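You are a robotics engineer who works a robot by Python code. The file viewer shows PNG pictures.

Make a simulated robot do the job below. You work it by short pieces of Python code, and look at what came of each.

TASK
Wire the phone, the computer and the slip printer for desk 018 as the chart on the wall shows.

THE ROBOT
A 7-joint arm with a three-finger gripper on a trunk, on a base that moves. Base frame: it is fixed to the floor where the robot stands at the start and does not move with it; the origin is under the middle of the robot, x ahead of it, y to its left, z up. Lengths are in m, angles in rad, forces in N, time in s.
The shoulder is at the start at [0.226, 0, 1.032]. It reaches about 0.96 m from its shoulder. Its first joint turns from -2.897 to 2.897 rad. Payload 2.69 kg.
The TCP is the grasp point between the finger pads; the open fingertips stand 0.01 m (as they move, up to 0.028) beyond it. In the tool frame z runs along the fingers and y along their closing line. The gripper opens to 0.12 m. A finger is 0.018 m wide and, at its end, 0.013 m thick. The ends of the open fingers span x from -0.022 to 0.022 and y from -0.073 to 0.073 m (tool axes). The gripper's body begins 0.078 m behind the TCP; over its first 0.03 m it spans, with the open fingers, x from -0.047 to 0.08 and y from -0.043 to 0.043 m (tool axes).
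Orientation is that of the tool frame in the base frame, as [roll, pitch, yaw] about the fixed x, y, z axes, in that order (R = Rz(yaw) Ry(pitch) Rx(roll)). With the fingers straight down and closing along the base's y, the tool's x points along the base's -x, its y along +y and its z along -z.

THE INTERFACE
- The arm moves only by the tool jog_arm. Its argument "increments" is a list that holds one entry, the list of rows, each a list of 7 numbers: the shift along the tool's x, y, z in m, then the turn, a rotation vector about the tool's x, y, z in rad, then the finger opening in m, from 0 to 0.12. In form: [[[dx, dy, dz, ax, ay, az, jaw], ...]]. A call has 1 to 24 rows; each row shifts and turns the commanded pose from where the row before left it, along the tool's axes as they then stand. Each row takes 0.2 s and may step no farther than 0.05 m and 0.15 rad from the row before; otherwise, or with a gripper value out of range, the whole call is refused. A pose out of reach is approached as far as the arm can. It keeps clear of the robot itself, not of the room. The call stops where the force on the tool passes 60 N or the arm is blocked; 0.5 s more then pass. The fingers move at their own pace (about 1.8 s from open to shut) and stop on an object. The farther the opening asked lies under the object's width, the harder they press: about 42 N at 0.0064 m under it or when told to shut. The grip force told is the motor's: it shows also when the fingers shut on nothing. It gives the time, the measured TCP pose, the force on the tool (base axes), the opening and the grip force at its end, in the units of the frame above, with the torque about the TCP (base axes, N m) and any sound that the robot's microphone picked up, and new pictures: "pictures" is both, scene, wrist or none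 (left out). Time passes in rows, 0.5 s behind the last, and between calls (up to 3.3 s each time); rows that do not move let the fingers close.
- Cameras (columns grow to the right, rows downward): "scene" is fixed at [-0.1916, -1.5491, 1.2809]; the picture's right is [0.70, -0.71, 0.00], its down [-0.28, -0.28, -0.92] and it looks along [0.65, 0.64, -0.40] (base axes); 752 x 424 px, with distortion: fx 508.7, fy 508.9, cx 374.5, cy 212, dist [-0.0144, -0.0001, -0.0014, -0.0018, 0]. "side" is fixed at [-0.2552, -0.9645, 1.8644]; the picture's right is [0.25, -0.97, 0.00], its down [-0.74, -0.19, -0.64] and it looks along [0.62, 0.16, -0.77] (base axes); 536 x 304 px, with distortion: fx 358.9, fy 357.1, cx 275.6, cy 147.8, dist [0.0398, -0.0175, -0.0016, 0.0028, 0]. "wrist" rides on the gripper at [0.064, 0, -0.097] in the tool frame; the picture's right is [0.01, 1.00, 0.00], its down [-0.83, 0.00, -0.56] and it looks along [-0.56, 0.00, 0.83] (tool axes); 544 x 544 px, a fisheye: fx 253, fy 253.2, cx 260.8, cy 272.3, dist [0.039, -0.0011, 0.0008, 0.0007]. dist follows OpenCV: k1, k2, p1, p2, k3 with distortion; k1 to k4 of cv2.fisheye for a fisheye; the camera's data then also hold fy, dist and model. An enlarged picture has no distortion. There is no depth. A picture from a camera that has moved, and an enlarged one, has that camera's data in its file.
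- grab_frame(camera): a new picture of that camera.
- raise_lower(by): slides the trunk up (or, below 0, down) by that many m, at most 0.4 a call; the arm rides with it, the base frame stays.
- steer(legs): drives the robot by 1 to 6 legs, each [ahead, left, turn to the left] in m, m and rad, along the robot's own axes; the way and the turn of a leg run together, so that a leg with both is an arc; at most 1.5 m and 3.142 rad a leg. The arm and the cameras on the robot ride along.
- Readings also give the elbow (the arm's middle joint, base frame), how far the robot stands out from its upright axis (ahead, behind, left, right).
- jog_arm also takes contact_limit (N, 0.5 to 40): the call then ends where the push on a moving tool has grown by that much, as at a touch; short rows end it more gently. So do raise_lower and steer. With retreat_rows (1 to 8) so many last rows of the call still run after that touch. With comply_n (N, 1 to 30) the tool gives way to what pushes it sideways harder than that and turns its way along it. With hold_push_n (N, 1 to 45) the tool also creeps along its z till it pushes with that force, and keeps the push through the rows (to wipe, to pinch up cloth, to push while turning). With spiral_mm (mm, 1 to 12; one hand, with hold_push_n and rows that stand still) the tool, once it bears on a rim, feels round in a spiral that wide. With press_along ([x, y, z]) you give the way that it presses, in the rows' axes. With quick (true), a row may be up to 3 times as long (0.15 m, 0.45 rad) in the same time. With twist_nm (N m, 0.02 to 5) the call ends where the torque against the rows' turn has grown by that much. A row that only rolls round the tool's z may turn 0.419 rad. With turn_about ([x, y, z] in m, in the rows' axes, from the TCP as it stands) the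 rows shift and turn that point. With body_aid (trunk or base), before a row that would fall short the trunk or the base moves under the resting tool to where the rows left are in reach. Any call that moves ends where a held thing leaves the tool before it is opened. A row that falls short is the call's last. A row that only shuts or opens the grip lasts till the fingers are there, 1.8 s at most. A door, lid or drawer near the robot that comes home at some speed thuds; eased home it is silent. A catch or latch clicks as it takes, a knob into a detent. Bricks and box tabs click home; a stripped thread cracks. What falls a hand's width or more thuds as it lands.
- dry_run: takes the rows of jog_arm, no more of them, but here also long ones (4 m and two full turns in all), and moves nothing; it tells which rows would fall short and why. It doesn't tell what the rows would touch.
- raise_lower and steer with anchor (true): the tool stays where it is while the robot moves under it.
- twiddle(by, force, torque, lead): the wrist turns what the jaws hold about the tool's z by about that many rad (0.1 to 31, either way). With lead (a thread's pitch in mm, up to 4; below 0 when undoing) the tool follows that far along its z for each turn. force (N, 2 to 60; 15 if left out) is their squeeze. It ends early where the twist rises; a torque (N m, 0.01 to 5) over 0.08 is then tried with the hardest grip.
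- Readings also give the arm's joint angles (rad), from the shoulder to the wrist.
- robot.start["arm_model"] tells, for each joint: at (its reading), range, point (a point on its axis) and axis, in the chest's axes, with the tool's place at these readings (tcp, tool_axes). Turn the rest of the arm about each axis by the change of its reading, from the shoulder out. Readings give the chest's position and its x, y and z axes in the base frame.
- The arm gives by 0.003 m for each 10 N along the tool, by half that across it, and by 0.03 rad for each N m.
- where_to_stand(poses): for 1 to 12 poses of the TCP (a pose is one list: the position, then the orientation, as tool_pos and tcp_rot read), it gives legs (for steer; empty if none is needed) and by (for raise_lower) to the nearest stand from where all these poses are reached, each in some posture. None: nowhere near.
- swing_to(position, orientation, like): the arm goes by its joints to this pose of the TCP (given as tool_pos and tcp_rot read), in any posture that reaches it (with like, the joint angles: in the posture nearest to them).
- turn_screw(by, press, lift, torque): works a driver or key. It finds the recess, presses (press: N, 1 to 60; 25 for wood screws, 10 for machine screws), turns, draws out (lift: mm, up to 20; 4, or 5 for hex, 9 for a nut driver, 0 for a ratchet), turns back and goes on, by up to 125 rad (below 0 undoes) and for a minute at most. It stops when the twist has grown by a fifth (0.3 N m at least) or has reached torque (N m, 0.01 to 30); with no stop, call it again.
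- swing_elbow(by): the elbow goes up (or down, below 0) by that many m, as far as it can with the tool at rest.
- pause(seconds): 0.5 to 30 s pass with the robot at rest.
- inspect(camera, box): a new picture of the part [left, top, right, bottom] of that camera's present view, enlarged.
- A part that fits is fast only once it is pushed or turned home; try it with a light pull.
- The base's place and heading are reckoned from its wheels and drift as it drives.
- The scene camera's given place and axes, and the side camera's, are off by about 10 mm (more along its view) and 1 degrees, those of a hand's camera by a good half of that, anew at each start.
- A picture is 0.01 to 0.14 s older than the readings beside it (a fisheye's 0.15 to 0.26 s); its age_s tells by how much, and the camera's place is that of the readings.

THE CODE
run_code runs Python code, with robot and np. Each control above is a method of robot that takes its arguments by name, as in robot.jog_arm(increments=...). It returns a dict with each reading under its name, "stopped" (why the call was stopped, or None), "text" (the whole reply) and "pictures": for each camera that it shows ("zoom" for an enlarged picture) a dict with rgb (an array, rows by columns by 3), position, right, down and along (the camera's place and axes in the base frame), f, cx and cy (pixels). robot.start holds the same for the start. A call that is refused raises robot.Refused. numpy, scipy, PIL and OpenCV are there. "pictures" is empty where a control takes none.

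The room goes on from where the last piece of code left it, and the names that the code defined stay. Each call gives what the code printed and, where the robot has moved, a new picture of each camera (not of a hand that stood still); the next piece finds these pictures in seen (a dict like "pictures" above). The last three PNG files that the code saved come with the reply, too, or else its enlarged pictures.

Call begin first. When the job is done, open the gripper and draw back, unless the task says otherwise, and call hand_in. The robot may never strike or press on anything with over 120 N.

Request:
begin()

```text
The code runs in /workdir/runs/start0.
t: 0.0
tool_pos: [0.6511, 0.0696, 1.096]
tcp_rot: [3.141, 0.002, -3.14]
wrist_force: [-0.8, 0.1, -0.4]
wrist_torque: [-0.03, 0.02, 0.0]
width: 0.12
finger_force: 0.0
joint angles: [-1.18, 2.073, 1.175, 1.716, -2.147, -1.838, -0.719]
elbow: [0.3753, 0.2719, 1.2187]
trunk travel left (down, up): [-0.609, 0.005]
robot x, y, heading: [-0.0029, -0.0021, 0.002]
stands out: [0.702, 0.306, 0.349, 0.306]
chest position: [0.1264, 0.0011, 1.0311]
chest axes: [[1.0, 0.0, 0.0], [0.0, 1.0, 0.0], [0.0, 0.0, 1.0]]
at 0 s; pictures: scene, wrist, side
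```

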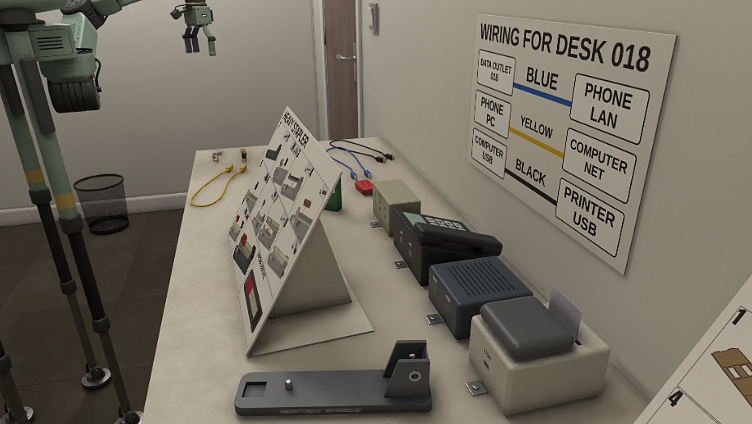

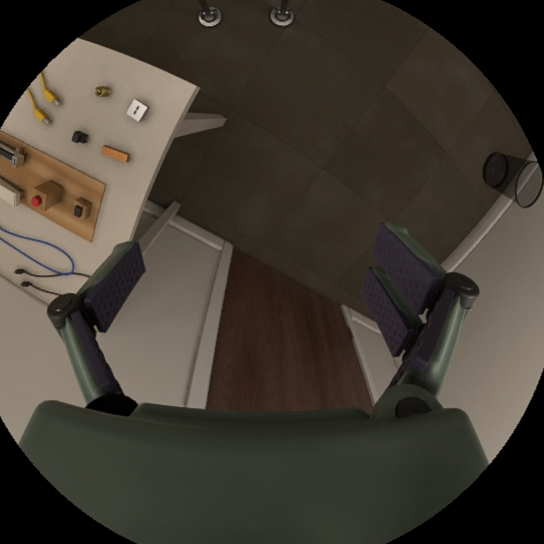

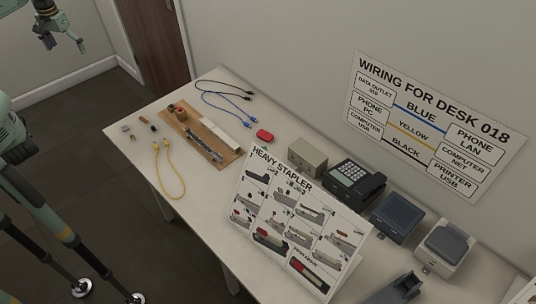

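```python
import json
print(robot.start.keys())
print(robot.start['text'])
print(robot.start['arm_model'])
for k,v in robot.start['pictures'].items():
    print(k,{a:b for a,b in v.items() if a!='rgb'})
r=robot.inspect(camera='scene',box=[460,0,700,280])
r=robot.inspect(camera='scene',box=[350,160,630,424])
r=robot.inspect(camera='side',box=[110,60,300,210])
```

```text
dict_keys(['stopped', 'text', 't', 'tool_pos', 'tcp_rot', 'wrist_force', 'wrist_torque', 'width', 'finger_force', 'joint angles', 'elbow', 'trunk travel left (down, up)', 'robot x, y, heading', 'stands out', 'chest position', 'chest axes', 'pictures', 'arm_model'])
t: 0.0
tool_pos: [0.6511, 0.0696, 1.096]
tcp_rot: [3.141, 0.002, -3.14]
wrist_force: [-0.8, 0.1, -0.4]
wrist_torque: [-0.03, 0.02, 0.0]
width: 0.12
finger_force: 0.0
joint angles: [-1.18, 2.073, 1.175, 1.716, -2.147, -1.838, -0.719]
elbow: [0.3753, 0.2719, 1.2187]
trunk travel left (down, up): [-0.609, 0.005]
robot x, y, heading: [-0.0029, -0.0021, 0.002]
stands out: [0.702, 0.306, 0.349, 0.306]
chest position: [0.1264, 0.0011, 1.0311]
chest axes: [[1.0, 0.0, 0.0], [0.0, 1.0, 0.0], [0.0, 0.0, 1.0]]
{'at': [-1.17932, 2.07397, 1.17478, 1.71496, -2.1471, -1.83818, -0.71925], 'range': [[-2.86234, 2.86234], [-1.15192, 2.16421], [-2.56563, 2.56563], [0.03491, 2.56563], [-2.86234, 2.86234], [-2.00713, 2.00713], [-3.00197, 3.00197]], 'point': [[0.1, 0.0, 0.1], [0.1, 0.0, 0.0], [0.1361, 0.0875, 0.0521], [0.2479, 0.273, 0.1855], [0.3471, 0.2255, 0.2346], [0.5248, 0.0701, 0.2995], [0.5249, 0.0701, 0.2295]], 'axis': [[0.0, 0.0, -1.0], [0.9244, -0.3815, 0.0], [0.3342, 0.8098, 0.4822], [0.5262, 0.2641, -0.8083], [0.7258, -0.6348, 0.2651], [-0.6583, -0.7528, -0.0004], [0.0009, -0.0003, -1.0]], 'slides': [False, False, False, False, False, False, False], 'tcp':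 [0.525, 0.0701, 0.0641], 'tool_axes': [[-1.0, -0.0007, -0.0009], [-0.0007, 1.0, -0.0003], [0.0009, -0.0003, -1.0]]}
scene {'position': array([-0.1916, -1.5491,  1.2809]), 'right': array([ 0.7019, -0.7123,  0.    ]), 'down': array([-0.2816, -0.2775, -0.9185]), 'along': array([ 0.6543,  0.6447, -0.3954]), 'f': 508.7, 'cx': 374.5, 'cy': 212.0, 'fy': 508.9, 'dist': array([-0.0144, -0.0001, -0.0014, -0.0018,  0.    ]), 'model': 'radial', 'age_s': 0.066}
wrist {'position': array([0.5855, 0.0698, 1.194 ]), 'right': array([-4.7e-03,  1.0e+00, -3.0e-04]), 'down': array([0.8309, 0.0041, 0.5564]), 'along': array([ 0.5564,  0.0024, -0.8309]), 'f': 253.0, 'cx': 260.8, 'cy': 272.3, 'fy': 253.2, 'dist': array([ 0.039 , -0.0011,  0.0008,  0.0007]), 'model': 'fisheye', 'age_s': 0.198}
side {'position': array([-0.2552, -0.9645,  1.8644]), 'right': array([ 0.2499, -0.9683,  0.    ]), 'down': array([-0.7433, -0.1918, -0.6408]), 'along': array([ 0.6205,  0.1601, -0.7677]), 'f': 358.9, 'cx': 275.6, 'cy': 147.8, 'fy': 357.1, 'dist': array([ 0.0398, -0.0175, -0.0016,  0.0028,  0.    ]), 'model': 'radial', 'age_s': 0.089}
at 0 s; pictures: 002_zoom.png, 003_zoom.png, 004_zoom.png
```

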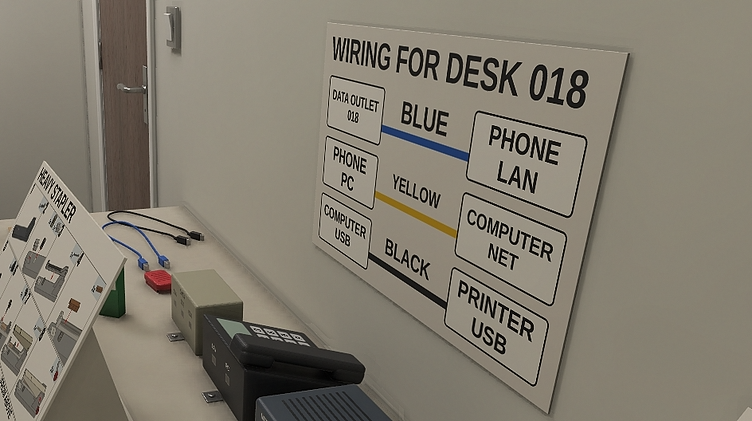

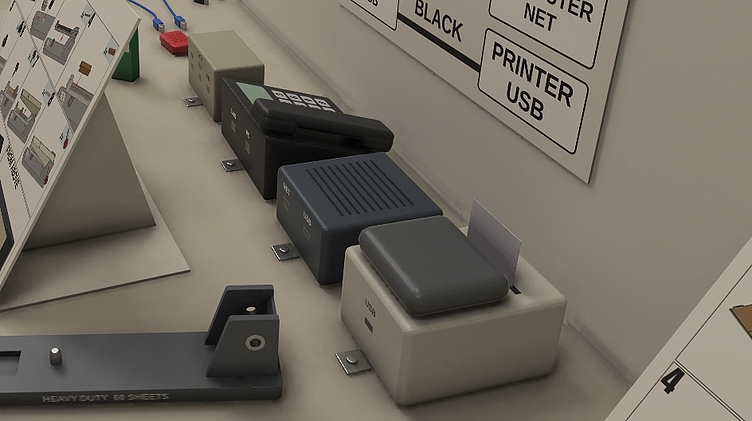

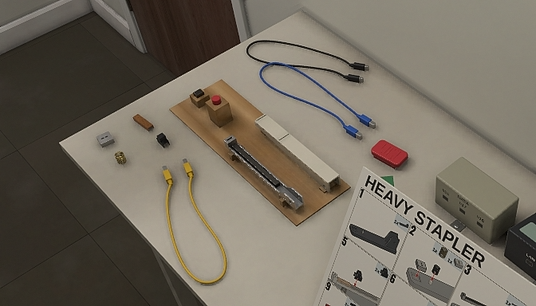

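```python
import cv2, numpy as np
from PIL import Image
from scipy.spatial.transform import Rotation as Rot
np.set_printoptions(precision=4,suppress=True,linewidth=150)
def ray(p,u,v):
    f=p['f'];fy=p.get('fy',f)
    K=np.array([[f,0,p['cx']],[0,fy,p['cy']],[0,0,1.]])
    pt=np.array([[[u,v]]],float)
    m=p.get('model')
    if m=='fisheye':
        xd=(u-p['cx'])/f; yd=(v-p['cy'])/fy
        td=np.hypot(xd,yd); k=p['dist']; t=td
        for _ in range(20):
            g=t*(1+k[0]*t**2+k[1]*t**4+k[2]*t**6+k[3]*t**8)-td
            dg=1+3*k[0]*t**2+5*k[1]*t**4+7*k[2]*t**6+9*k[3]*t**8
            t-=g/dg
        s=np.sin(t)/max(td,1e-12)
        d=np.array([xd*s,yd*s,np.cos(t)])
    elif m=='radial':
        x,y=cv2.undistortPoints(pt,K,np.array(p['dist'],float))[0,0]; d=np.array([x,y,1])
    else:
        d=np.array([(u-p['cx'])/f,(v-p['cy'])/fy,1])
    w=d[0]*p['right']+d[1]*p['down']+d[2]*p['along']
    return np.array(p['position'],float),w/np.linalg.norm(w)
def proj(p,X):
    d=np.array(X,float)-p['position']; c=np.array([d@p['right'],d@p['down'],d@p['along']])
    f=p['f'];fy=p.get('fy',f);m=p.get('model')
    if m=='fisheye':
        r=np.hypot(c[0],c[1]);t=np.arctan2(r,c[2]);k=p['dist']
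        td=t*(1+k[0]*t**2+k[1]*t**4+k[2]*t**6+k[3]*t**8)
        return np.array([p['cx']+f*td*c[0]/r,p['cy']+fy*td*c[1]/r])
    x,y=c[0]/c[2],c[1]/c[2]
    if m=='radial':
        k1,k2,p1,p2,k3=p['dist'];r2=x*x+y*y;s=1+k1*r2+k2*r2*r2+k3*r2**3
        x,y=x*s+2*p1*x*y+p2*(r2+2*x*x),y*s+p1*(r2+2*y*y)+2*p2*x*y
    return np.array([p['cx']+f*x,p['cy']+fy*y])
def onz(p,u,v,z):
    o,d=ray(p,u,v); return o+d*(z-o[2])/d[2]
def tri(*obs):
    A=np.zeros((3,3));b=np.zeros(3);rs=[]
    for p,u,v in obs:
        o,d=ray(p,u,v);M=np.eye(3)-np.outer(d,d);A+=M;b+=M@o;rs.append((o,M))
    X=np.linalg.solve(A,b)
    return X,[float(np.round(np.linalg.norm(M@(X-o)),4)) for o,M in rs]
S0=robot.start['pictures']
print(tri((S0['scene'],196,150),(S0['side'],103,131)))
print(tri((S0['scene'],380,137),(S0['side'],221,66)))
print(tri((S0['scene'],476,388),(S0['side'],426,270)))
print(tri((S0['scene'],288,106),(S0['side'],253,142)))
print(tri((S0['scene'],341,172),(S0['side'],373,225)))
r=robot.inspect(camera='side',box=[270,120,420,240])
print({a:b for a,b in r['pictures']['zoom'].items() if a!='rgb'})
r=robot.inspect(camera='side',box=[200,130,500,304])
r=robot.inspect(camera='scene',box=[170,90,420,240])
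```

```text
(array([ 0.5032, -0.077 ,  0.8293]), [0.0065, 0.0065])
(array([ 1.0089, -0.3819,  0.83  ]), [0.0089, 0.0089])
(array([ 0.2477, -1.2896,  0.8248]), [0.0047, 0.0047])
(array([ 0.392 , -0.7326,  1.0766]), [0.0047, 0.0047])
(array([ 0.2099, -1.0906,  1.0722]), [0.0032, 0.0032])
{'position': array([-0.2552, -0.9645,  1.8644]), 'right': array([ 0.2499, -0.9683,  0.    ]), 'down': array([-0.7433, -0.1918, -0.6408]), 'along': array([ 0.6205,  0.1601, -0.7677]), 'f': 912.5, 'cx': 93.3, 'cy': 70.8, 'age_s': 0.089}
at 0 s; pictures: 005_zoom.png, 006_zoom.png, 007_zoom.png
```

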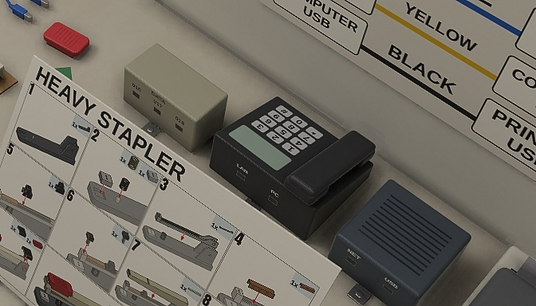

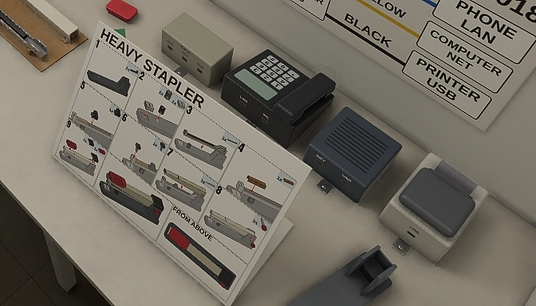

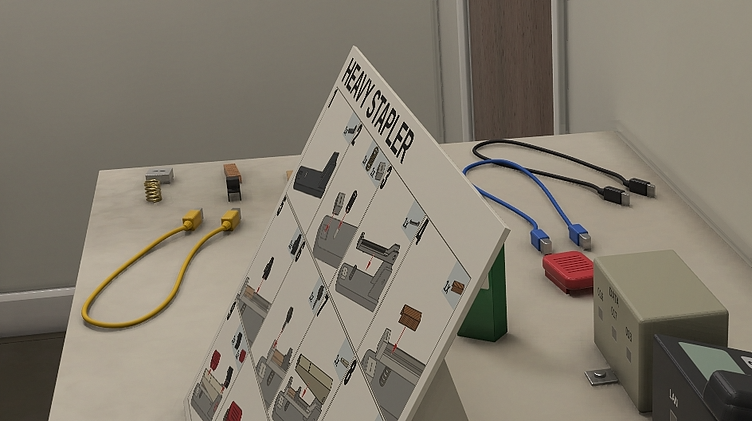

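```python
ZD=0.828
sc,sd=S0['scene'],S0['side']
for n,pts in dict(front=[(196,150),(170,290),(143,422)],back=[(380,137),(650,400)]).items():
    print(n,[onz(sc,u,v,ZD) for u,v in pts])
for n,pts in dict(front=[(103,131),(170,206),(256,302)],back=[(221,66),(520,270)]).items():
    print(n,[onz(sd,u,v,ZD) for u,v in pts])
a=onz(sc,196,150,ZD);b=onz(sc,143,422,ZD);print(np.degrees(np.arctan2(*(a-b)[[1,0]])))
a=onz(sd,103,131,ZD);b=onz(sd,256,302,ZD);print(np.degrees(np.arctan2(*(a-b)[[1,0]])))
def ortho(p,th,O,xr,yr,z,res=0.002):
    # rows: depth (far on top), cols: to the right
    D=np.array([np.cos(th),np.sin(th),0]);L=np.array([-np.sin(th),np.cos(th),0])
    ds=np.arange(xr[1],xr[0],-res);ls=np.arange(yr[1],yr[0],-res)
    P=np.array([O[0],O[1],z])+ds[:,None,None]*D+ls[None,:,None]*L
    return remap(p,P)
def projv(p,P):
    d=P-p['position'];c=np.stack([d@p['right'],d@p['down'],d@p['along']],-1)
    f=p['f'];fy=p.get('fy',f);m=p.get('model')
    if m=='fisheye':
        r=np.hypot(c[...,0],c[...,1])+1e-12;t=np.arctan2(r,c[...,2]);k=p['dist']
        td=t*(1+k[0]*t**2+k[1]*t**4+k[2]*t**6+k[3]*t**8)
        return p['cx']+f*td*c[...,0]/r,p['cy']+fy*td*c[...,1]/r
    zz=np.maximum(c[...,2],1e-3)
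    x,y=c[...,0]/zz,c[...,1]/zz
    if m=='radial':
        k1,k2,p1,p2,k3=p['dist'];r2=np.minimum(x*x+y*y,1.5);s=1+k1*r2+k2*r2*r2+k3*r2**3
        x,y=x*s+2*p1*x*y+p2*(r2+2*x*x),y*s+p1*(r2+2*y*y)+2*p2*x*y
    return p['cx']+f*x,p['cy']+fy*y
def remap(p,P):
    u,v=projv(p,P)
    return cv2.remap(np.ascontiguousarray(p['rgb']),u.astype(np.float32),v.astype(np.float32),cv2.INTER_CUBIC)
th=np.radians(-30)
Image.fromarray(ortho(sd,th,(0.503,-0.077),(-0.1,0.8),(-1.7,0.1),ZD)).save('o1.png')
Image.fromarray(ortho(sc,th,(0.503,-0.077),(-0.1,0.8),(-1.7,0.1),ZD)).save('o2.png')
```

```text
front [array([ 0.5147, -0.0668,  0.828 ]), array([ 0.0857, -0.7992,  0.828 ]), array([-0.0652, -1.0508,  0.828 ])]
back [array([ 1.0333, -0.3686,  0.828 ]), array([ 0.3808, -1.4565,  0.828 ])]
front [array([ 0.4966, -0.076 ,  0.828 ]), array([ 0.2511, -0.4731,  0.828 ]), array([ 0.0302, -0.8346,  0.828 ])]
back [array([ 0.9994, -0.3791,  0.828 ]), array([ 0.3106, -1.544 ,  0.828 ])]
59.48629976537185
58.41250948671464
at 0 s; pictures: o1.png, o2.png
```

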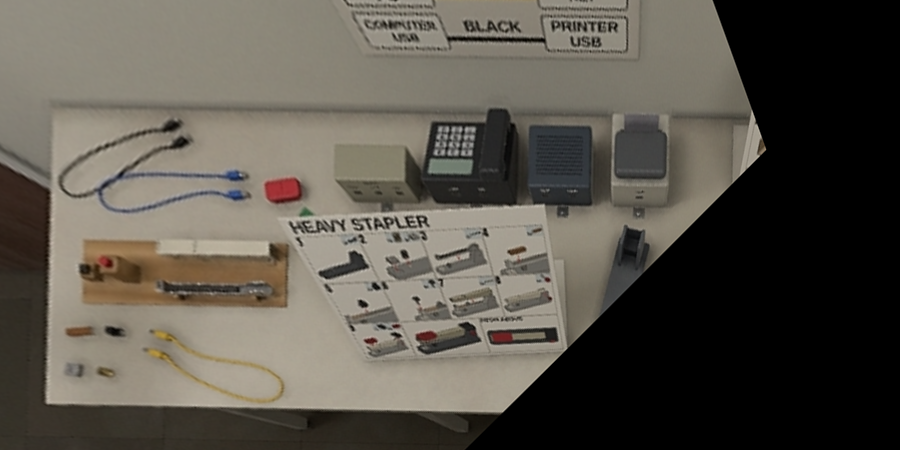

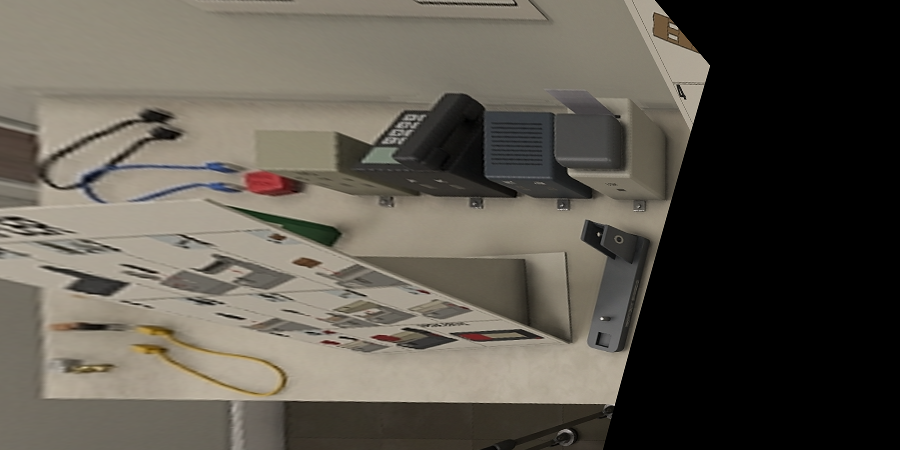

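```python
TH=np.radians(-31); O=np.array([0.503,-0.077,0.0])
RD=Rot.from_euler('z',TH).as_matrix()
def W(d,l,z): return O+RD@np.array([d,l,z])
def Dk(X): return RD.T@(np.array(X)-O)
ST={'r':robot.start,'jaw':0.12}
def upd(r,show=True):
    ST['r']=r
    if show:
        print('t',r['t'],'stop',r['stopped'],'desk',Dk(r['tool_pos']),'F',RD.T@np.array(r['wrist_force']),'w',r['width'],'ff',r['finger_force'])
    return r
def cur():
    r=ST['r']; return np.array(r['tool_pos']),Rot.from_euler('xyz',r['tcp_rot']).as_matrix()
def mkrows(p0,R0,p1,R1,jaw,step=0.03,astep=0.1):
    rv=Rot.from_matrix(R0.T@R1).as_rotvec()
    n=int(max(1,np.ceil(np.linalg.norm(p1-p0)/step),np.ceil(np.linalg.norm(rv)/astep)))
    rows=[];R=R0
    for i in range(n):
        rows.append([*map(float,R.T@(p1-p0)/n),*map(float,rv/n),float(jaw)])
        R=R@Rot.from_rotvec(rv/n).as_matrix()
    return rows
def Rt(yaw=0,tilt=0,roll=0):
    # desk-frame: fingers down, tool x toward the robot; tilt>0 leans the fingertips away from the robot
    R0=np.array([[-1,0,0],[0,1,0],[0,0,-1.]])
    return RD@Rot.from_euler('z',yaw,degrees=True).as_matrix()@Rot.from_euler('x',roll,degrees=True).as_matrix()@Rot.from_euler('y',-tilt,degrees=True).as_matrix()@R0
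print(Rt(0,30)[:,2]@RD)
r=robot.inspect(camera='scene',box=[0,0,330,424])
r=robot.inspect(camera='side',box=[0,0,300,304])
r=robot.inspect(camera='scene',box=[130,0,260,80])
print(Dk([0,0,0]))
for P in [[0.392,-0.7326,1.0766],[0.2099,-1.0906,1.0722]]: print(Dk(P))
```

```text
[ 0.5    0.    -0.866]
[-0.4708 -0.1931  0.    ]
[ 0.2425 -0.6191  1.0766]
[ 0.2708 -1.0198  1.0722]
at 0 s; pictures: 008_zoom.png, 009_zoom.png, 010_zoom.png
```

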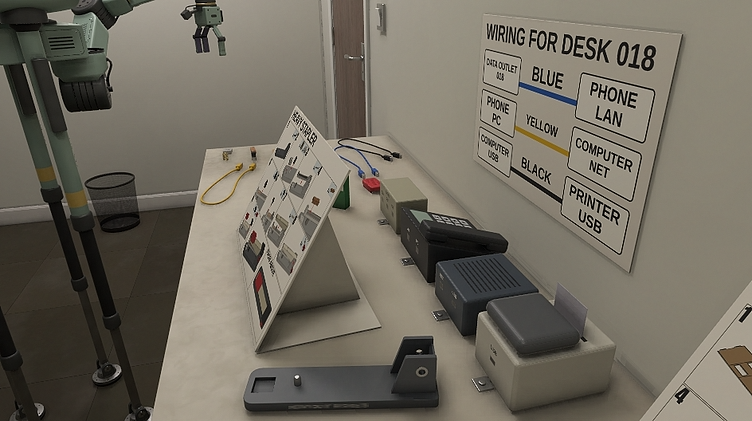

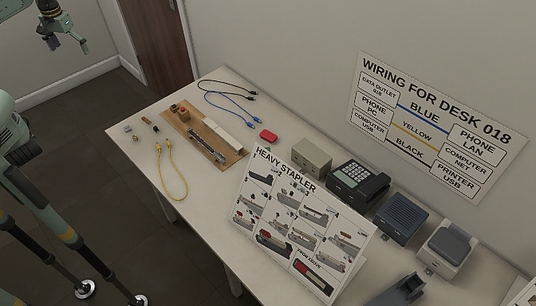

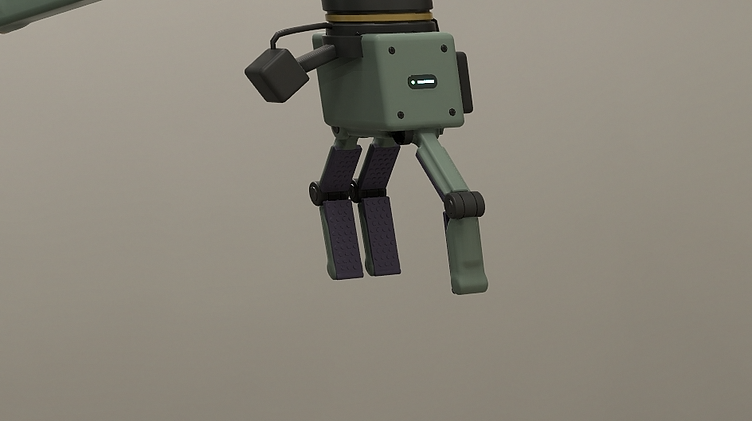

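```python
def jog(rows,**k):
    r=None
    for i in range(0,len(rows),24):
        r=robot.jog_arm(increments=[rows[i:i+24]],**k); upd(r,False)
        if r['stopped']: break
    return r
def goto(P,R=None,jaw=None,step=0.03,astep=0.1,show=True,**k):
    p0,R0=cur()
    if R is None: R=R0
    if jaw is None: jaw=ST['jaw']
    ST['jaw']=jaw
    r=jog(mkrows(p0,R0,np.array(P,float),R,jaw,step,astep),**k)
    upd(r,show)
    if show:
        p,Rr=cur(); print('   err mm',RD.T@(p-P)*1000,'deg',np.degrees(RD.T@Rot.from_matrix(Rr@R.T).as_rotvec()),'elbow',Dk(r['elbow']),'q',r['joint angles'])
    return r
p,R=cur()
r=goto(p+[-0.05,0,0.03])
r=upd(robot.steer(legs=[[0,0,float(TH)],[0.10,-0.12,0]]))
print(r['text'])
```

```text
t 0.9 stop None desk [0.0093 0.1773 1.1263] F [ 0.2925 -1.4576  0.    ] w 0.12 ff 0.0
   err mm [0.7196 1.1323 0.3   ] deg [ 0.001  -0.1332 -0.0575] elbow [-0.3197  0.2317  1.2144] q [-1.26, 2.054, 1.014, 1.792, -2.204, -1.929, -0.794]
t 4.3 stop None desk [ 0.2318 -0.252   1.1268] F [-0.4286 -0.2575 -0.5   ] w 0.12 ff 0.0
t: 4.3
tool_pos: [0.5719, -0.4124, 1.1268]
tcp_rot: [-3.142, -0.001, 2.585]
wrist_force: [-0.5, 0.0, -0.5]
wrist_torque: [0.0, -0.04, 0.0]
width: 0.12
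finger_force: 0.0
joint angles: [-1.258, 2.056, 1.016, 1.791, -2.208, -1.932, -0.794]
elbow: [0.4687, -0.0967, 1.2159]
trunk travel left (down, up): [-0.608, 0.005]
robot x, y, heading: [0.0212, -0.1552, -0.564]
stands out: [0.653, 0.306, 0.36, 0.306]
chest position: [0.1294, -0.2208, 1.0311]
chest axes: [[0.8478, -0.5303, -0.0002], [0.5303, 0.8478, 0.0001], [0.0001, -0.0002, 1.0]]
at 4 s; pictures: scene, wrist, side
```

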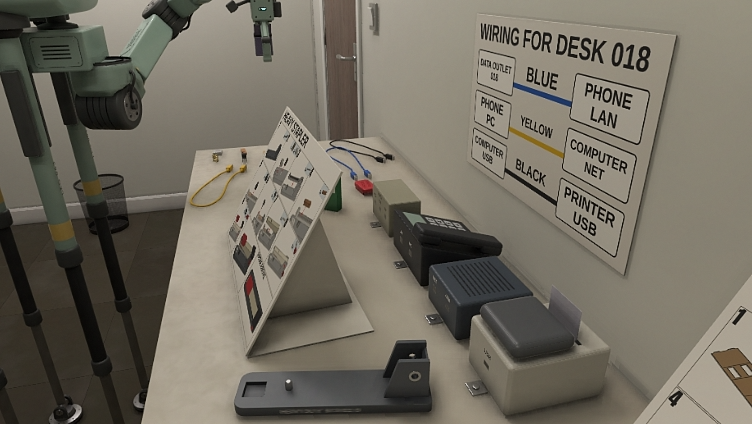

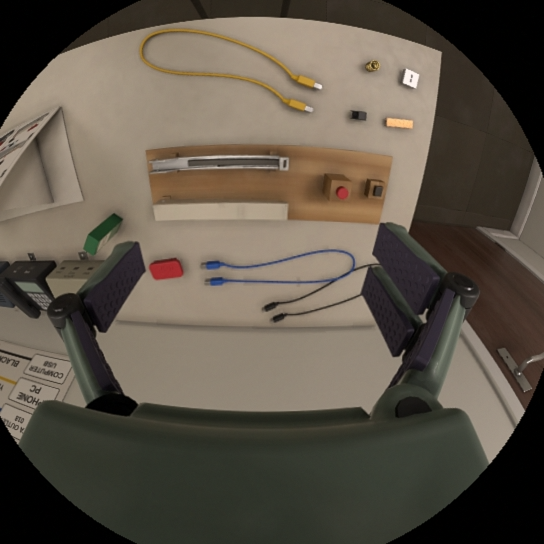

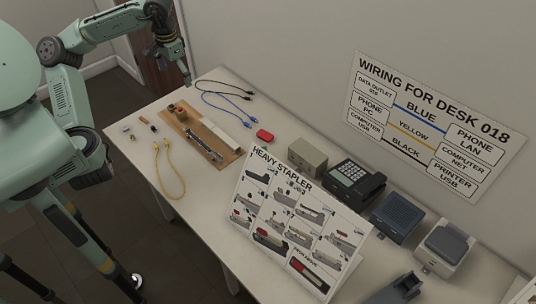

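```python
def zoom(box,cam='wrist'):
    r=robot.inspect(camera=cam,box=[int(round(b)) for b in box]); return r['pictures']['zoom']
W1=seen['wrist']
print(Dk(W1['position']))
zy=zoom([260,50,350,140])
zb=zoom([170,230,260,320])
zk=zoom([235,265,325,355])
for z in (zy,zb,zk): print({a:b for a,b in z.items() if a!='rgb'})
```

```text
[ 0.1656 -0.2527  1.2253]
{'position': array([ 0.5148, -0.3789,  1.2253]), 'right': array([ 0.5252,  0.851 , -0.001 ]), 'down': array([ 0.7072, -0.4358,  0.5568]), 'along': array([ 0.4735, -0.2932, -0.8307]), 'f': 849.4, 'cx': 67.3, 'cy': 1026.8, 'age_s': 0.192}
{'position': array([ 0.5148, -0.3789,  1.2253]), 'right': array([ 0.5252,  0.851 , -0.001 ]), 'down': array([ 0.7072, -0.4358,  0.5568]), 'along': array([ 0.4735, -0.2932, -0.8307]), 'f': 1453.4, 'cx': 548.1, 'cy': 255.0, 'age_s': 0.192}
{'position': array([ 0.5148, -0.3789,  1.2253]), 'right': array([ 0.5252,  0.851 , -0.001 ]), 'down': array([ 0.7072, -0.4358,  0.5568]), 'along': array([ 0.4735, -0.2932, -0.8307]), 'f': 1455.3, 'cx': 154.4, 'cy': 42.7, 'age_s': 0.192}
at 4 s; pictures: 014_zoom.png, 015_zoom.png, 016_zoom.png
```

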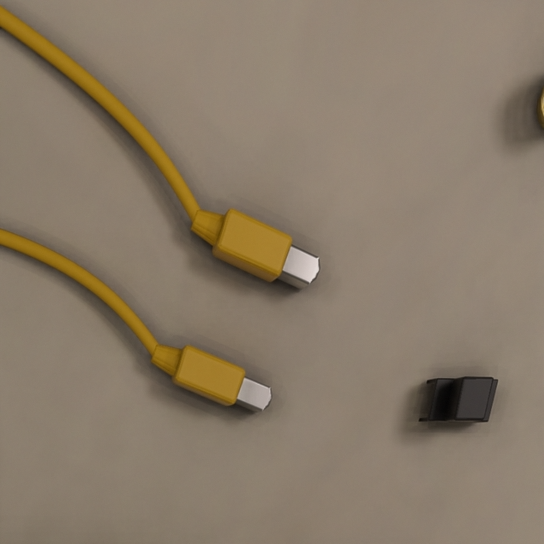

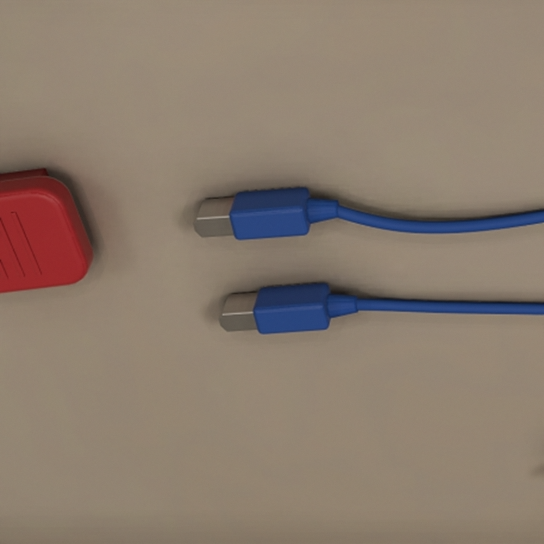

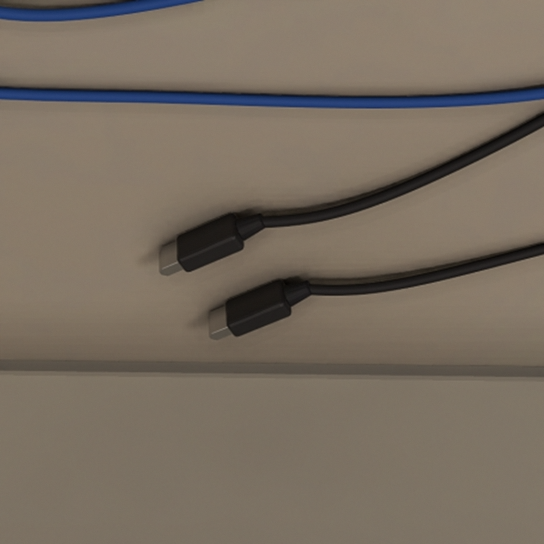

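```python
from PIL import ImageDraw
def top(p,dr,lr,z,res=0.001,grid=0.05,name=None,gain=1.0):
    ds=np.arange(dr[1],dr[0],-res);ls=np.arange(lr[1],lr[0],-res)
    P=O+np.array([0,0,z])+ds[:,None,None]*RD[:,0]+ls[None,:,None]*RD[:,1]
    a=np.clip(remap(p,P)*gain,0,255).astype(np.uint8)
    im=Image.fromarray(a);dd=ImageDraw.Draw(im)
    if grid:
        for d in np.arange(np.ceil(dr[0]/grid)*grid,dr[1],grid):
            y=(dr[1]-d)/res; dd.line([(0,y),(12,y)],fill=(255,0,0)); dd.text((14,y-5),'%.3f'%d,fill=(255,255,0))
            for l in np.arange(np.ceil(lr[0]/grid)*grid,lr[1],grid):
                x=(lr[1]-l)/res; dd.line([(x-2,y),(x+2,y)],fill=(255,0,0)); dd.line([(x,y-2),(x,y+2)],fill=(255,0,0))
        for l in np.arange(np.ceil(lr[0]/grid)*grid,lr[1],grid):
            x=(lr[1]-l)/res; dd.line([(x,0),(x,12)],fill=(255,0,0)); dd.text((x-15,14),'%.3f'%l,fill=(255,255,0))
    if name: im.save(name)
    return im
top(W1,(-0.05,0.65),(-0.85,0.05),ZD,name='t1.png')
top(zy,(0.08,0.17),(-0.26,-0.16),ZD+0.012,res=0.00015,grid=0.01,name='t2.png')
top(zb,(0.39,0.48),(-0.43,-0.33),ZD+0.012,res=0.00015,grid=0.01,name='t3.png')
```

```text
at 4 s; pictures: t1.png, t2.png, t3.png
```

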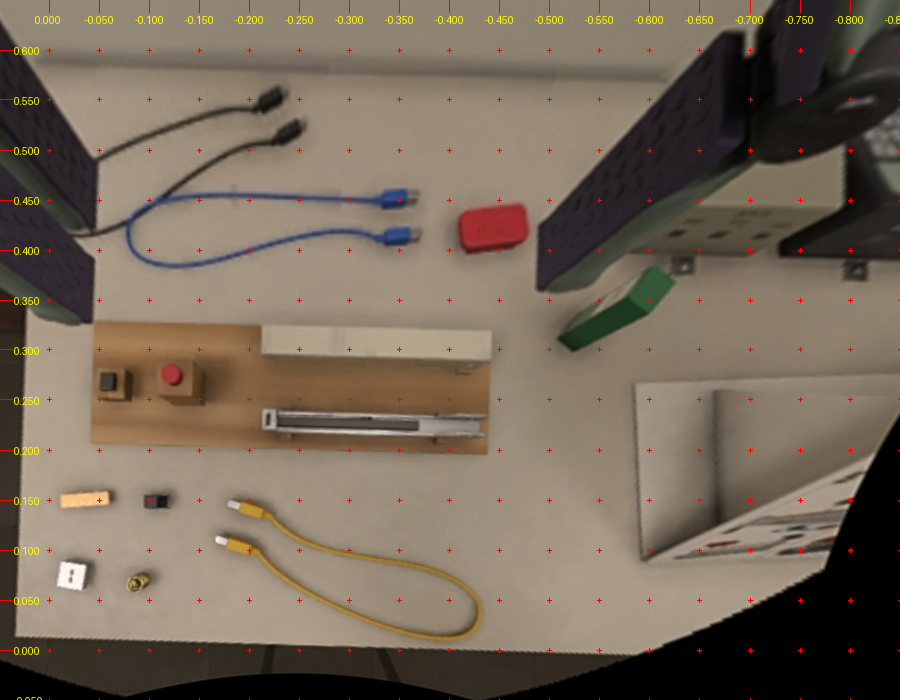

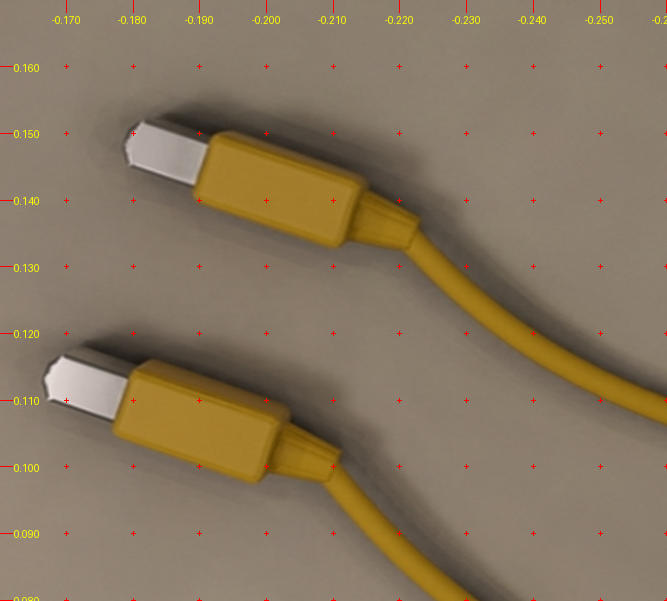

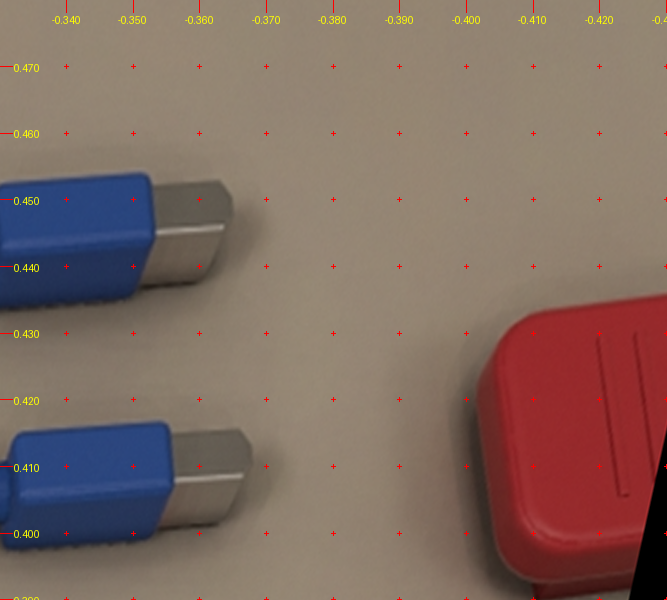

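```python
r=goto(W(0.27,-0.47,1.13),Rt(yaw=-15),jaw=0.12)
r=robot.grab_frame(camera='wrist'); W2=r['pictures']['wrist']
def zat(X,half=45,cam='wrist',p=None):
    if p is None: p=robot.grab_frame(camera=cam)['pictures'][cam]
    u,v=proj(p,X); h,w=p['rgb'].shape[:2]
    hw=half*w/h
    u=np.clip(u,hw,w-hw);v=np.clip(v,half,h-half)
    return zoom([u-hw,v-half,u+hw,v+half],cam)
zo=zat(W(0.40,-0.635,0.865),45,p=W2)
```

```text
t 6.5 stop None desk [ 0.2691 -0.4726  1.1297] F [ 0.4455  0.6177 -0.1   ] w 0.12 ff 0.1
   err mm [-0.8598 -2.5828 -0.3   ] deg [ 0.1286 -0.0939 -0.0997] elbow [ 0.1215 -0.1721  1.2259] q [-0.62, 2.1, 1.155, 1.59, -2.145, -1.916, -0.942]
at 6 s; pictures: scene, wrist, side, 019_zoom.png
```

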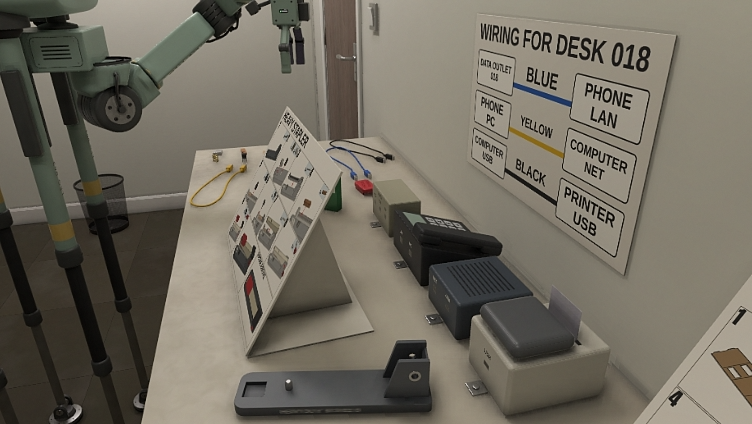

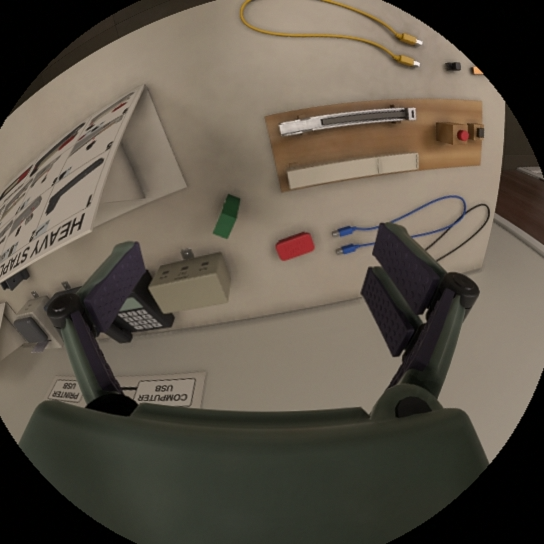

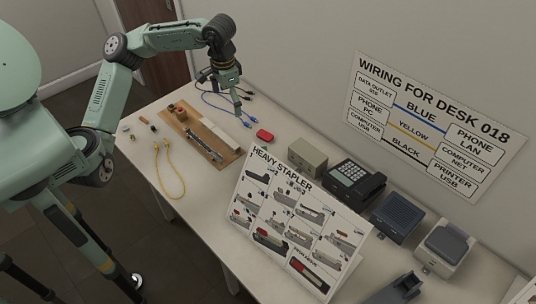

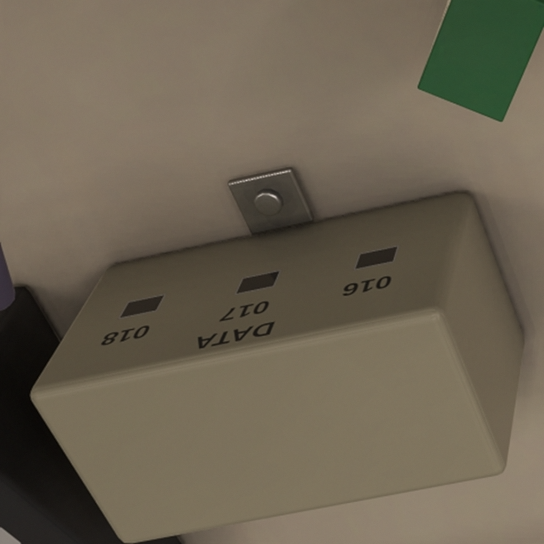

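```python
def front(p,d,lr,zr,res=0.0002,grid=0.01,name=None,gain=1.0,gamma=1.0):
    zs=np.arange(zr[1],zr[0],-res);ls=np.arange(lr[1],lr[0],-res)
    P=O+d*RD[:,0]+zs[:,None,None]*RD[:,2]+ls[None,:,None]*RD[:,1]
    a=np.clip(255*(remap(p,P)*gain/255.)**gamma,0,255).astype(np.uint8)
    im=Image.fromarray(a);dd=ImageDraw.Draw(im)
    if grid:
        for z in np.arange(np.ceil(zr[0]/grid)*grid,zr[1],grid):
            y=(zr[1]-z)/res; dd.line([(0,y),(12,y)],fill=(255,0,0)); dd.text((14,y-5),'%.3f'%z,fill=(255,255,0))
            for l in np.arange(np.ceil(lr[0]/grid)*grid,lr[1],grid):
                x=(lr[1]-l)/res; dd.line([(x-2,y),(x+2,y)],fill=(255,0,0)); dd.line([(x,y-2),(x,y+2)],fill=(255,0,0))
        for l in np.arange(np.ceil(lr[0]/grid)*grid,lr[1],grid):
            x=(lr[1]-l)/res; dd.line([(x,0),(x,12)],fill=(255,0,0)); dd.text((x-15,14),'%.3f'%l,fill=(255,255,0))
    if name: im.save(name)
    return im
print(Dk(onz(zo,470,192,ZD)),Dk(onz(zo,112,265,ZD)),Dk(onz(zo,268,203,ZD+0.003)))
front(zo,0.394,(-0.72,-0.56),(0.82,0.91),name='f1.png',gain=1.5)
top(W2,(-0.05,0.65),(-1.0,-0.1),ZD,name='t1.png')
zb2=zat(W(0.425,-0.35,0.835),45,p=W2)
Image.fromarray(zb2['rgb']).save('z.png')
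```

```text
[ 0.4047 -0.5814  0.828 ] [ 0.4003 -0.7084  0.828 ] [ 0.3902 -0.6457  0.831 ]
at 6 s; pictures: f1.png, t1.png, z.png
```

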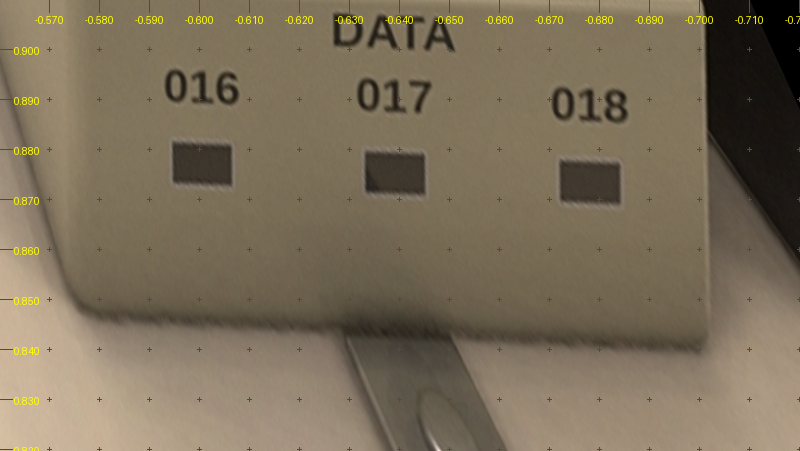

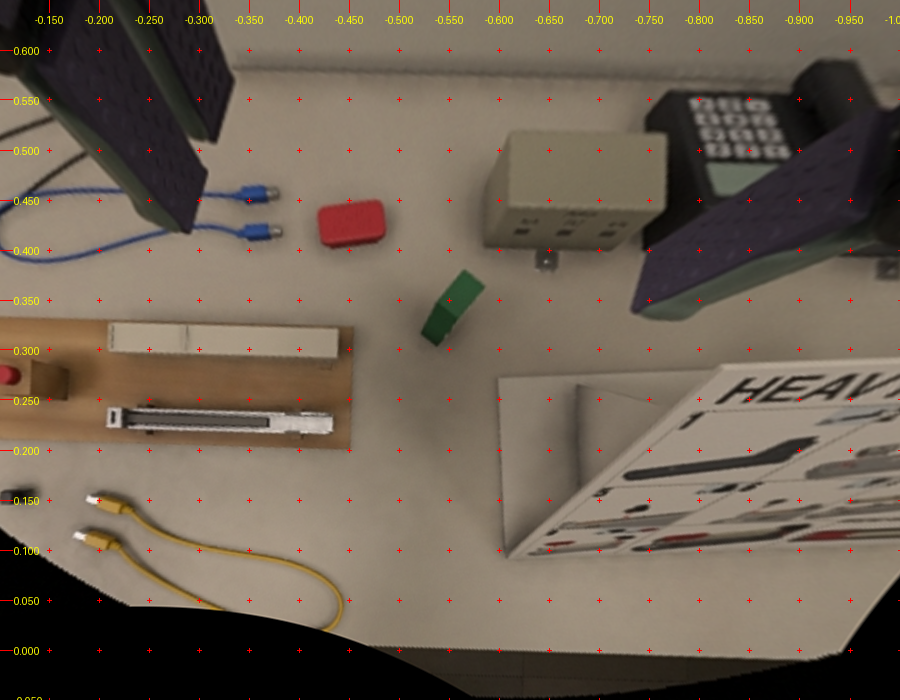

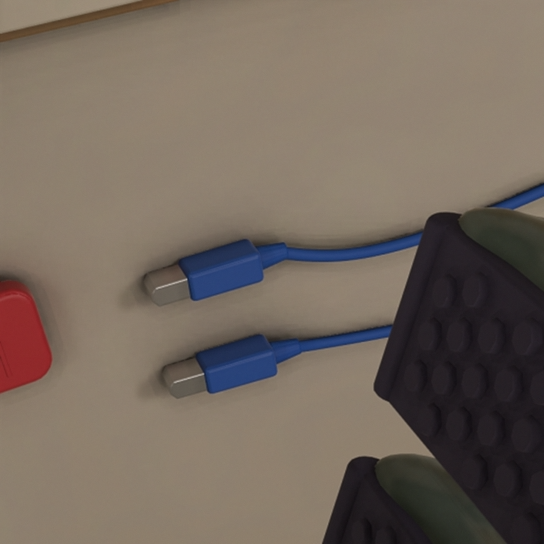

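```python
CAL=[]  # (picture, tool pos, tool R)
def snap(keep=True):
    r=robot.grab_frame(camera='wrist'); p=r['pictures']['wrist']
    if 'tool_pos' in r: upd(r,False)
    p['tp'],p['tR']=cur()
    if keep: CAL.append(p)
    return p
def hold(n=2,jaw=None):
    if jaw is not None: ST['jaw']=jaw
    return upd(robot.jog_arm(increments=[[[0,0,0,0,0,0,ST['jaw']]]*n]),False)
hold();p=snap()
r=goto(W(0.36,-0.40,1.05),Rt(yaw=30))
r=goto(W(0.40,-0.36,0.96),Rt(yaw=60))
hold();p=snap()
z1=zat(W(0.43,-0.355,0.835),45,p=p)
z2=zat(W(0.53,-0.23,0.835),45,p=p)
```

```text
t 9.0 stop None desk [ 0.3598 -0.3992  1.0504] F [ 0.5312  0.6692 -0.3   ] w 0.12 ff 0.0
   err mm [-0.2006  0.7902  0.4   ] deg [-0.0504 -0.0952 -0.008 ] elbow [ 0.1259 -0.1394  1.1897] q [-0.707, 2.002, 1.34, 1.52, -2.002, -1.798, -1.456]
t 10.7 stop None desk [ 0.4003 -0.3603  0.9594] F [ 0.0169  0.3602 -0.6   ] w 0.12 ff 0.1
   err mm [ 0.3342 -0.2712 -0.6   ] deg [-0.1162  0.3712 -0.0896] elbow [ 0.1309 -0.1176  1.1584] q [-0.738, 1.923, 1.517, 1.513, -1.925, -1.642, -1.861]
at 11 s; pictures: scene, wrist, side, 028_zoom.png, 029_zoom.png
```

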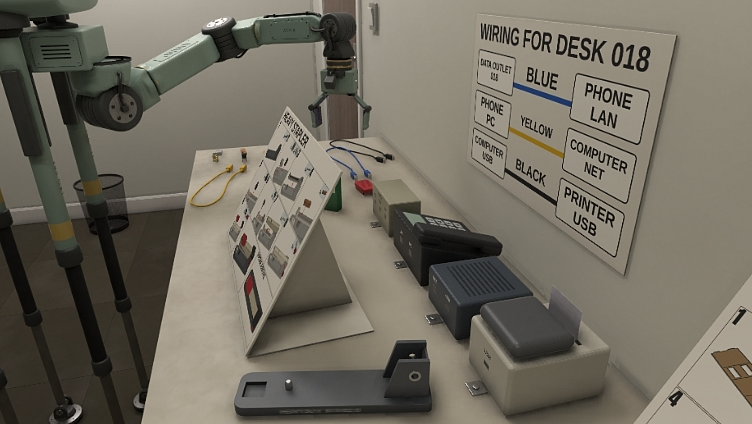

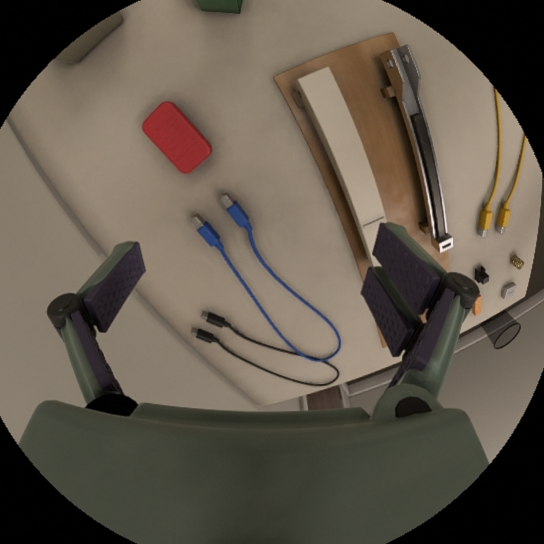

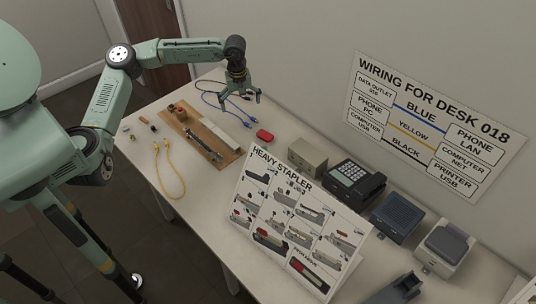

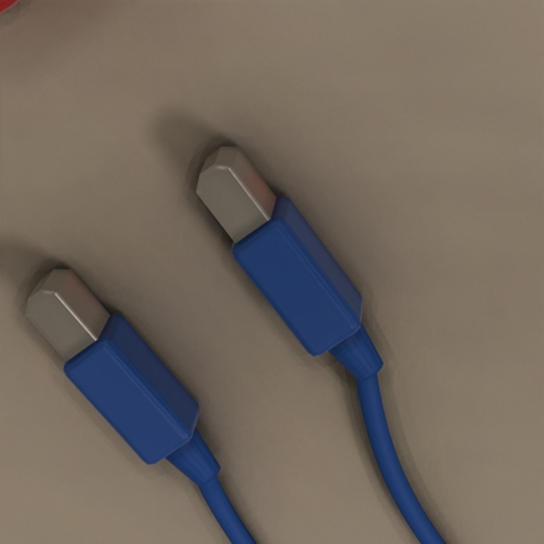

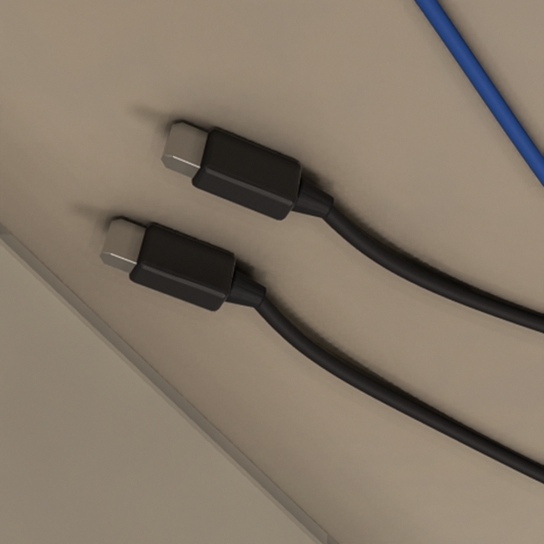

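```python
import time
AM=robot.start['arm_model']
def fk(q,r=None):
    r=r or ST['r']
    T=np.eye(4);pts=[]
    for i in range(7):
        p=np.array(AM['point'][i]);a=np.array(AM['axis'][i]);a=a/np.linalg.norm(a)
        pts.append((T@np.r_[p,1])[:3])
        Rj=Rot.from_rotvec(a*(q[i]-AM['at'][i])).as_matrix();Tj=np.eye(4);Tj[:3,:3]=Rj;Tj[:3,3]=p-Rj@p
        T=T@Tj
    pts.append((T@np.r_[AM['tcp'],1])[:3])
    C=np.array(r['chest axes']).T;c=np.array(r['chest position'])
    return np.array([c+C@p for p in pts]),C@T[:3,:3]@np.array(AM['tool_axes']).T
pts,Rf=fk(ST['r']['joint angles'])
print(np.array([Dk(p) for p in pts]),Dk(ST['r']['tool_pos']))
VIEWS=[]
def calview():
    hold(3);p=snap();zs=[]
    for X in [W(0.26,-0.11,0.85),W(0.24,-0.35,0.85),W(0.43,-0.40,0.84),W(0.41,-0.64,0.87),W(0.12,-0.15,0.835),W(0.50,-0.2,0.835)]:
        u,v=proj(p,X)
        if np.hypot(u-261,v-272)<205 and v<390:
            z=zat(X,60,p=p);z['tp'],z['tR']=p['tp'],p['tR'];zs.append(z)
    VIEWS.append((p,zs));print('zooms',len(zs))
t0=time.time()
calview()
for P,R in [(W(0.36,-0.36,1.0),Rt(yaw=0)),(W(0.38,-0.36,1.0),Rt(yaw=-60)),(W(0.36,-0.30,1.02),Rt(yaw=-90)),(W(0.36,-0.33,1.05),Rt(yaw=-30,tilt=20)),(W(0.28,-0.30,1.0),Rt(yaw=0,tilt=15)),(W(0.28,-0.30,1.02),Rt(yaw=45,tilt=0)),(W(0.30,-0.28,1.03),Rt(yaw=90,tilt=0))]:
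    goto(P,R);calview()
print(time.time()-t0)
Image.fromarray(VIEWS[-1][0]['rgb']).save('z.png')
```

```text
[[-0.1457 -0.3176  1.1329]
 [-0.1457 -0.3176  1.0329]
 [-0.0695 -0.2507  1.0702]
 [ 0.131  -0.1217  1.1588]
 [ 0.2332 -0.1821  1.1789]
 [ 0.4005 -0.3601  1.196 ]
 [ 0.4002 -0.3603  1.126 ]
 [ 0.3995 -0.3608  0.9606]] [ 0.4003 -0.3606  0.9593]
zooms 3
t 14.4 stop None desk [ 0.3595 -0.3601  1.0003] F [ 0.0173 -0.2229  0.2   ] w 0.12 ff 0.0
   err mm [-0.4998 -0.074   0.3   ] deg [-0.034  0.    -0.031] elbow [ 0.1212 -0.103   1.1539] q [-0.801, 1.895, 1.344, 1.623, -1.915, -1.768, -0.911]
zooms 2
t 17.7 stop None desk [ 0.3797 -0.3591  1.0004] F [-0.7027 -0.7722  0.    ] w 0.12 ff 0.1
   err mm [-0.2978  0.8648  0.4   ] deg [ 0.0169 -0.0294 -0.1342] elbow [ 0.1315 -0.1117  1.1392] q [-0.75, 1.85, 1.323, 1.545, -1.852, -1.817, 0.169]
zooms 3
t 20.0 stop None desk [ 0.3593 -0.2979  1.0225] F [ 1.2519  0.0522 -0.2   ] w 0.12 ff 0.2
   err mm [-0.7449  2.0769  2.5   ] deg [-0.0582 -0.3203 -0.329 ] elbow [ 0.0953 -0.0748  1.1468] q [-0.904, 1.866, 1.265, 1.6, -1.883, -1.848, 0.77]
zooms 3
t 23.4 stop None desk [ 0.3605 -0.3314  1.0493] F [ 0.1722 -1.0632 -0.1   ] w 0.12 ff 0.0
   err mm [ 0.4596 -1.3817 -0.7   ] deg [ 0.0605  0.168  -0.2374] elbow [ 0.0567 -0.0435  1.1532] q [-1.054, 1.876, 1.169, 1.819, -1.859, -1.538, -0.361]
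zooms 3
t 25.8 stop None desk [ 0.2807 -0.2996  1.    ] F [-0.6173 -0.1376 -0.7   ] w 0.12 ff 0.1
   err mm [0.7098 0.3808 0.    ] deg [ 0.0229 -0.126   0.3762] elbow [ 0.0078 -0.0138  1.1563] q [-1.216, 1.883, 1.173, 2.121, -1.824, -1.587, -1.011]
zooms 3
t 28.6 stop None desk [ 0.2797 -0.3003  1.02  ] F [0.4628 0.3947 1.1   ] w 0.12 ff 0.0
   err mm [-0.2673 -0.3229  0.    ] deg [-0.1379  0.1862 -0.1005] elbow [ 0.0359 -0.0442  1.1781] q [-1.103, 1.96, 1.246, 1.885, -2.051, -1.733, -1.688]
zooms 5
t 31.3 stop None desk [ 0.2994 -0.2786  1.0293] F [ 0.394   0.7034 -0.1   ] w 0.12 ff 0.1
   err mm [-0.5587  1.4356 -0.7   ] deg [0.3435 0.0923 0.3354] elbow [ 0.0381 -0.0417  1.1844] q [-1.105, 1.981, 1.267, 1.801, -2.042, -1.752, -2.395]
zooms 4
40.385557413101196
at 32 s; pictures: scene, wrist, side, z.png
```

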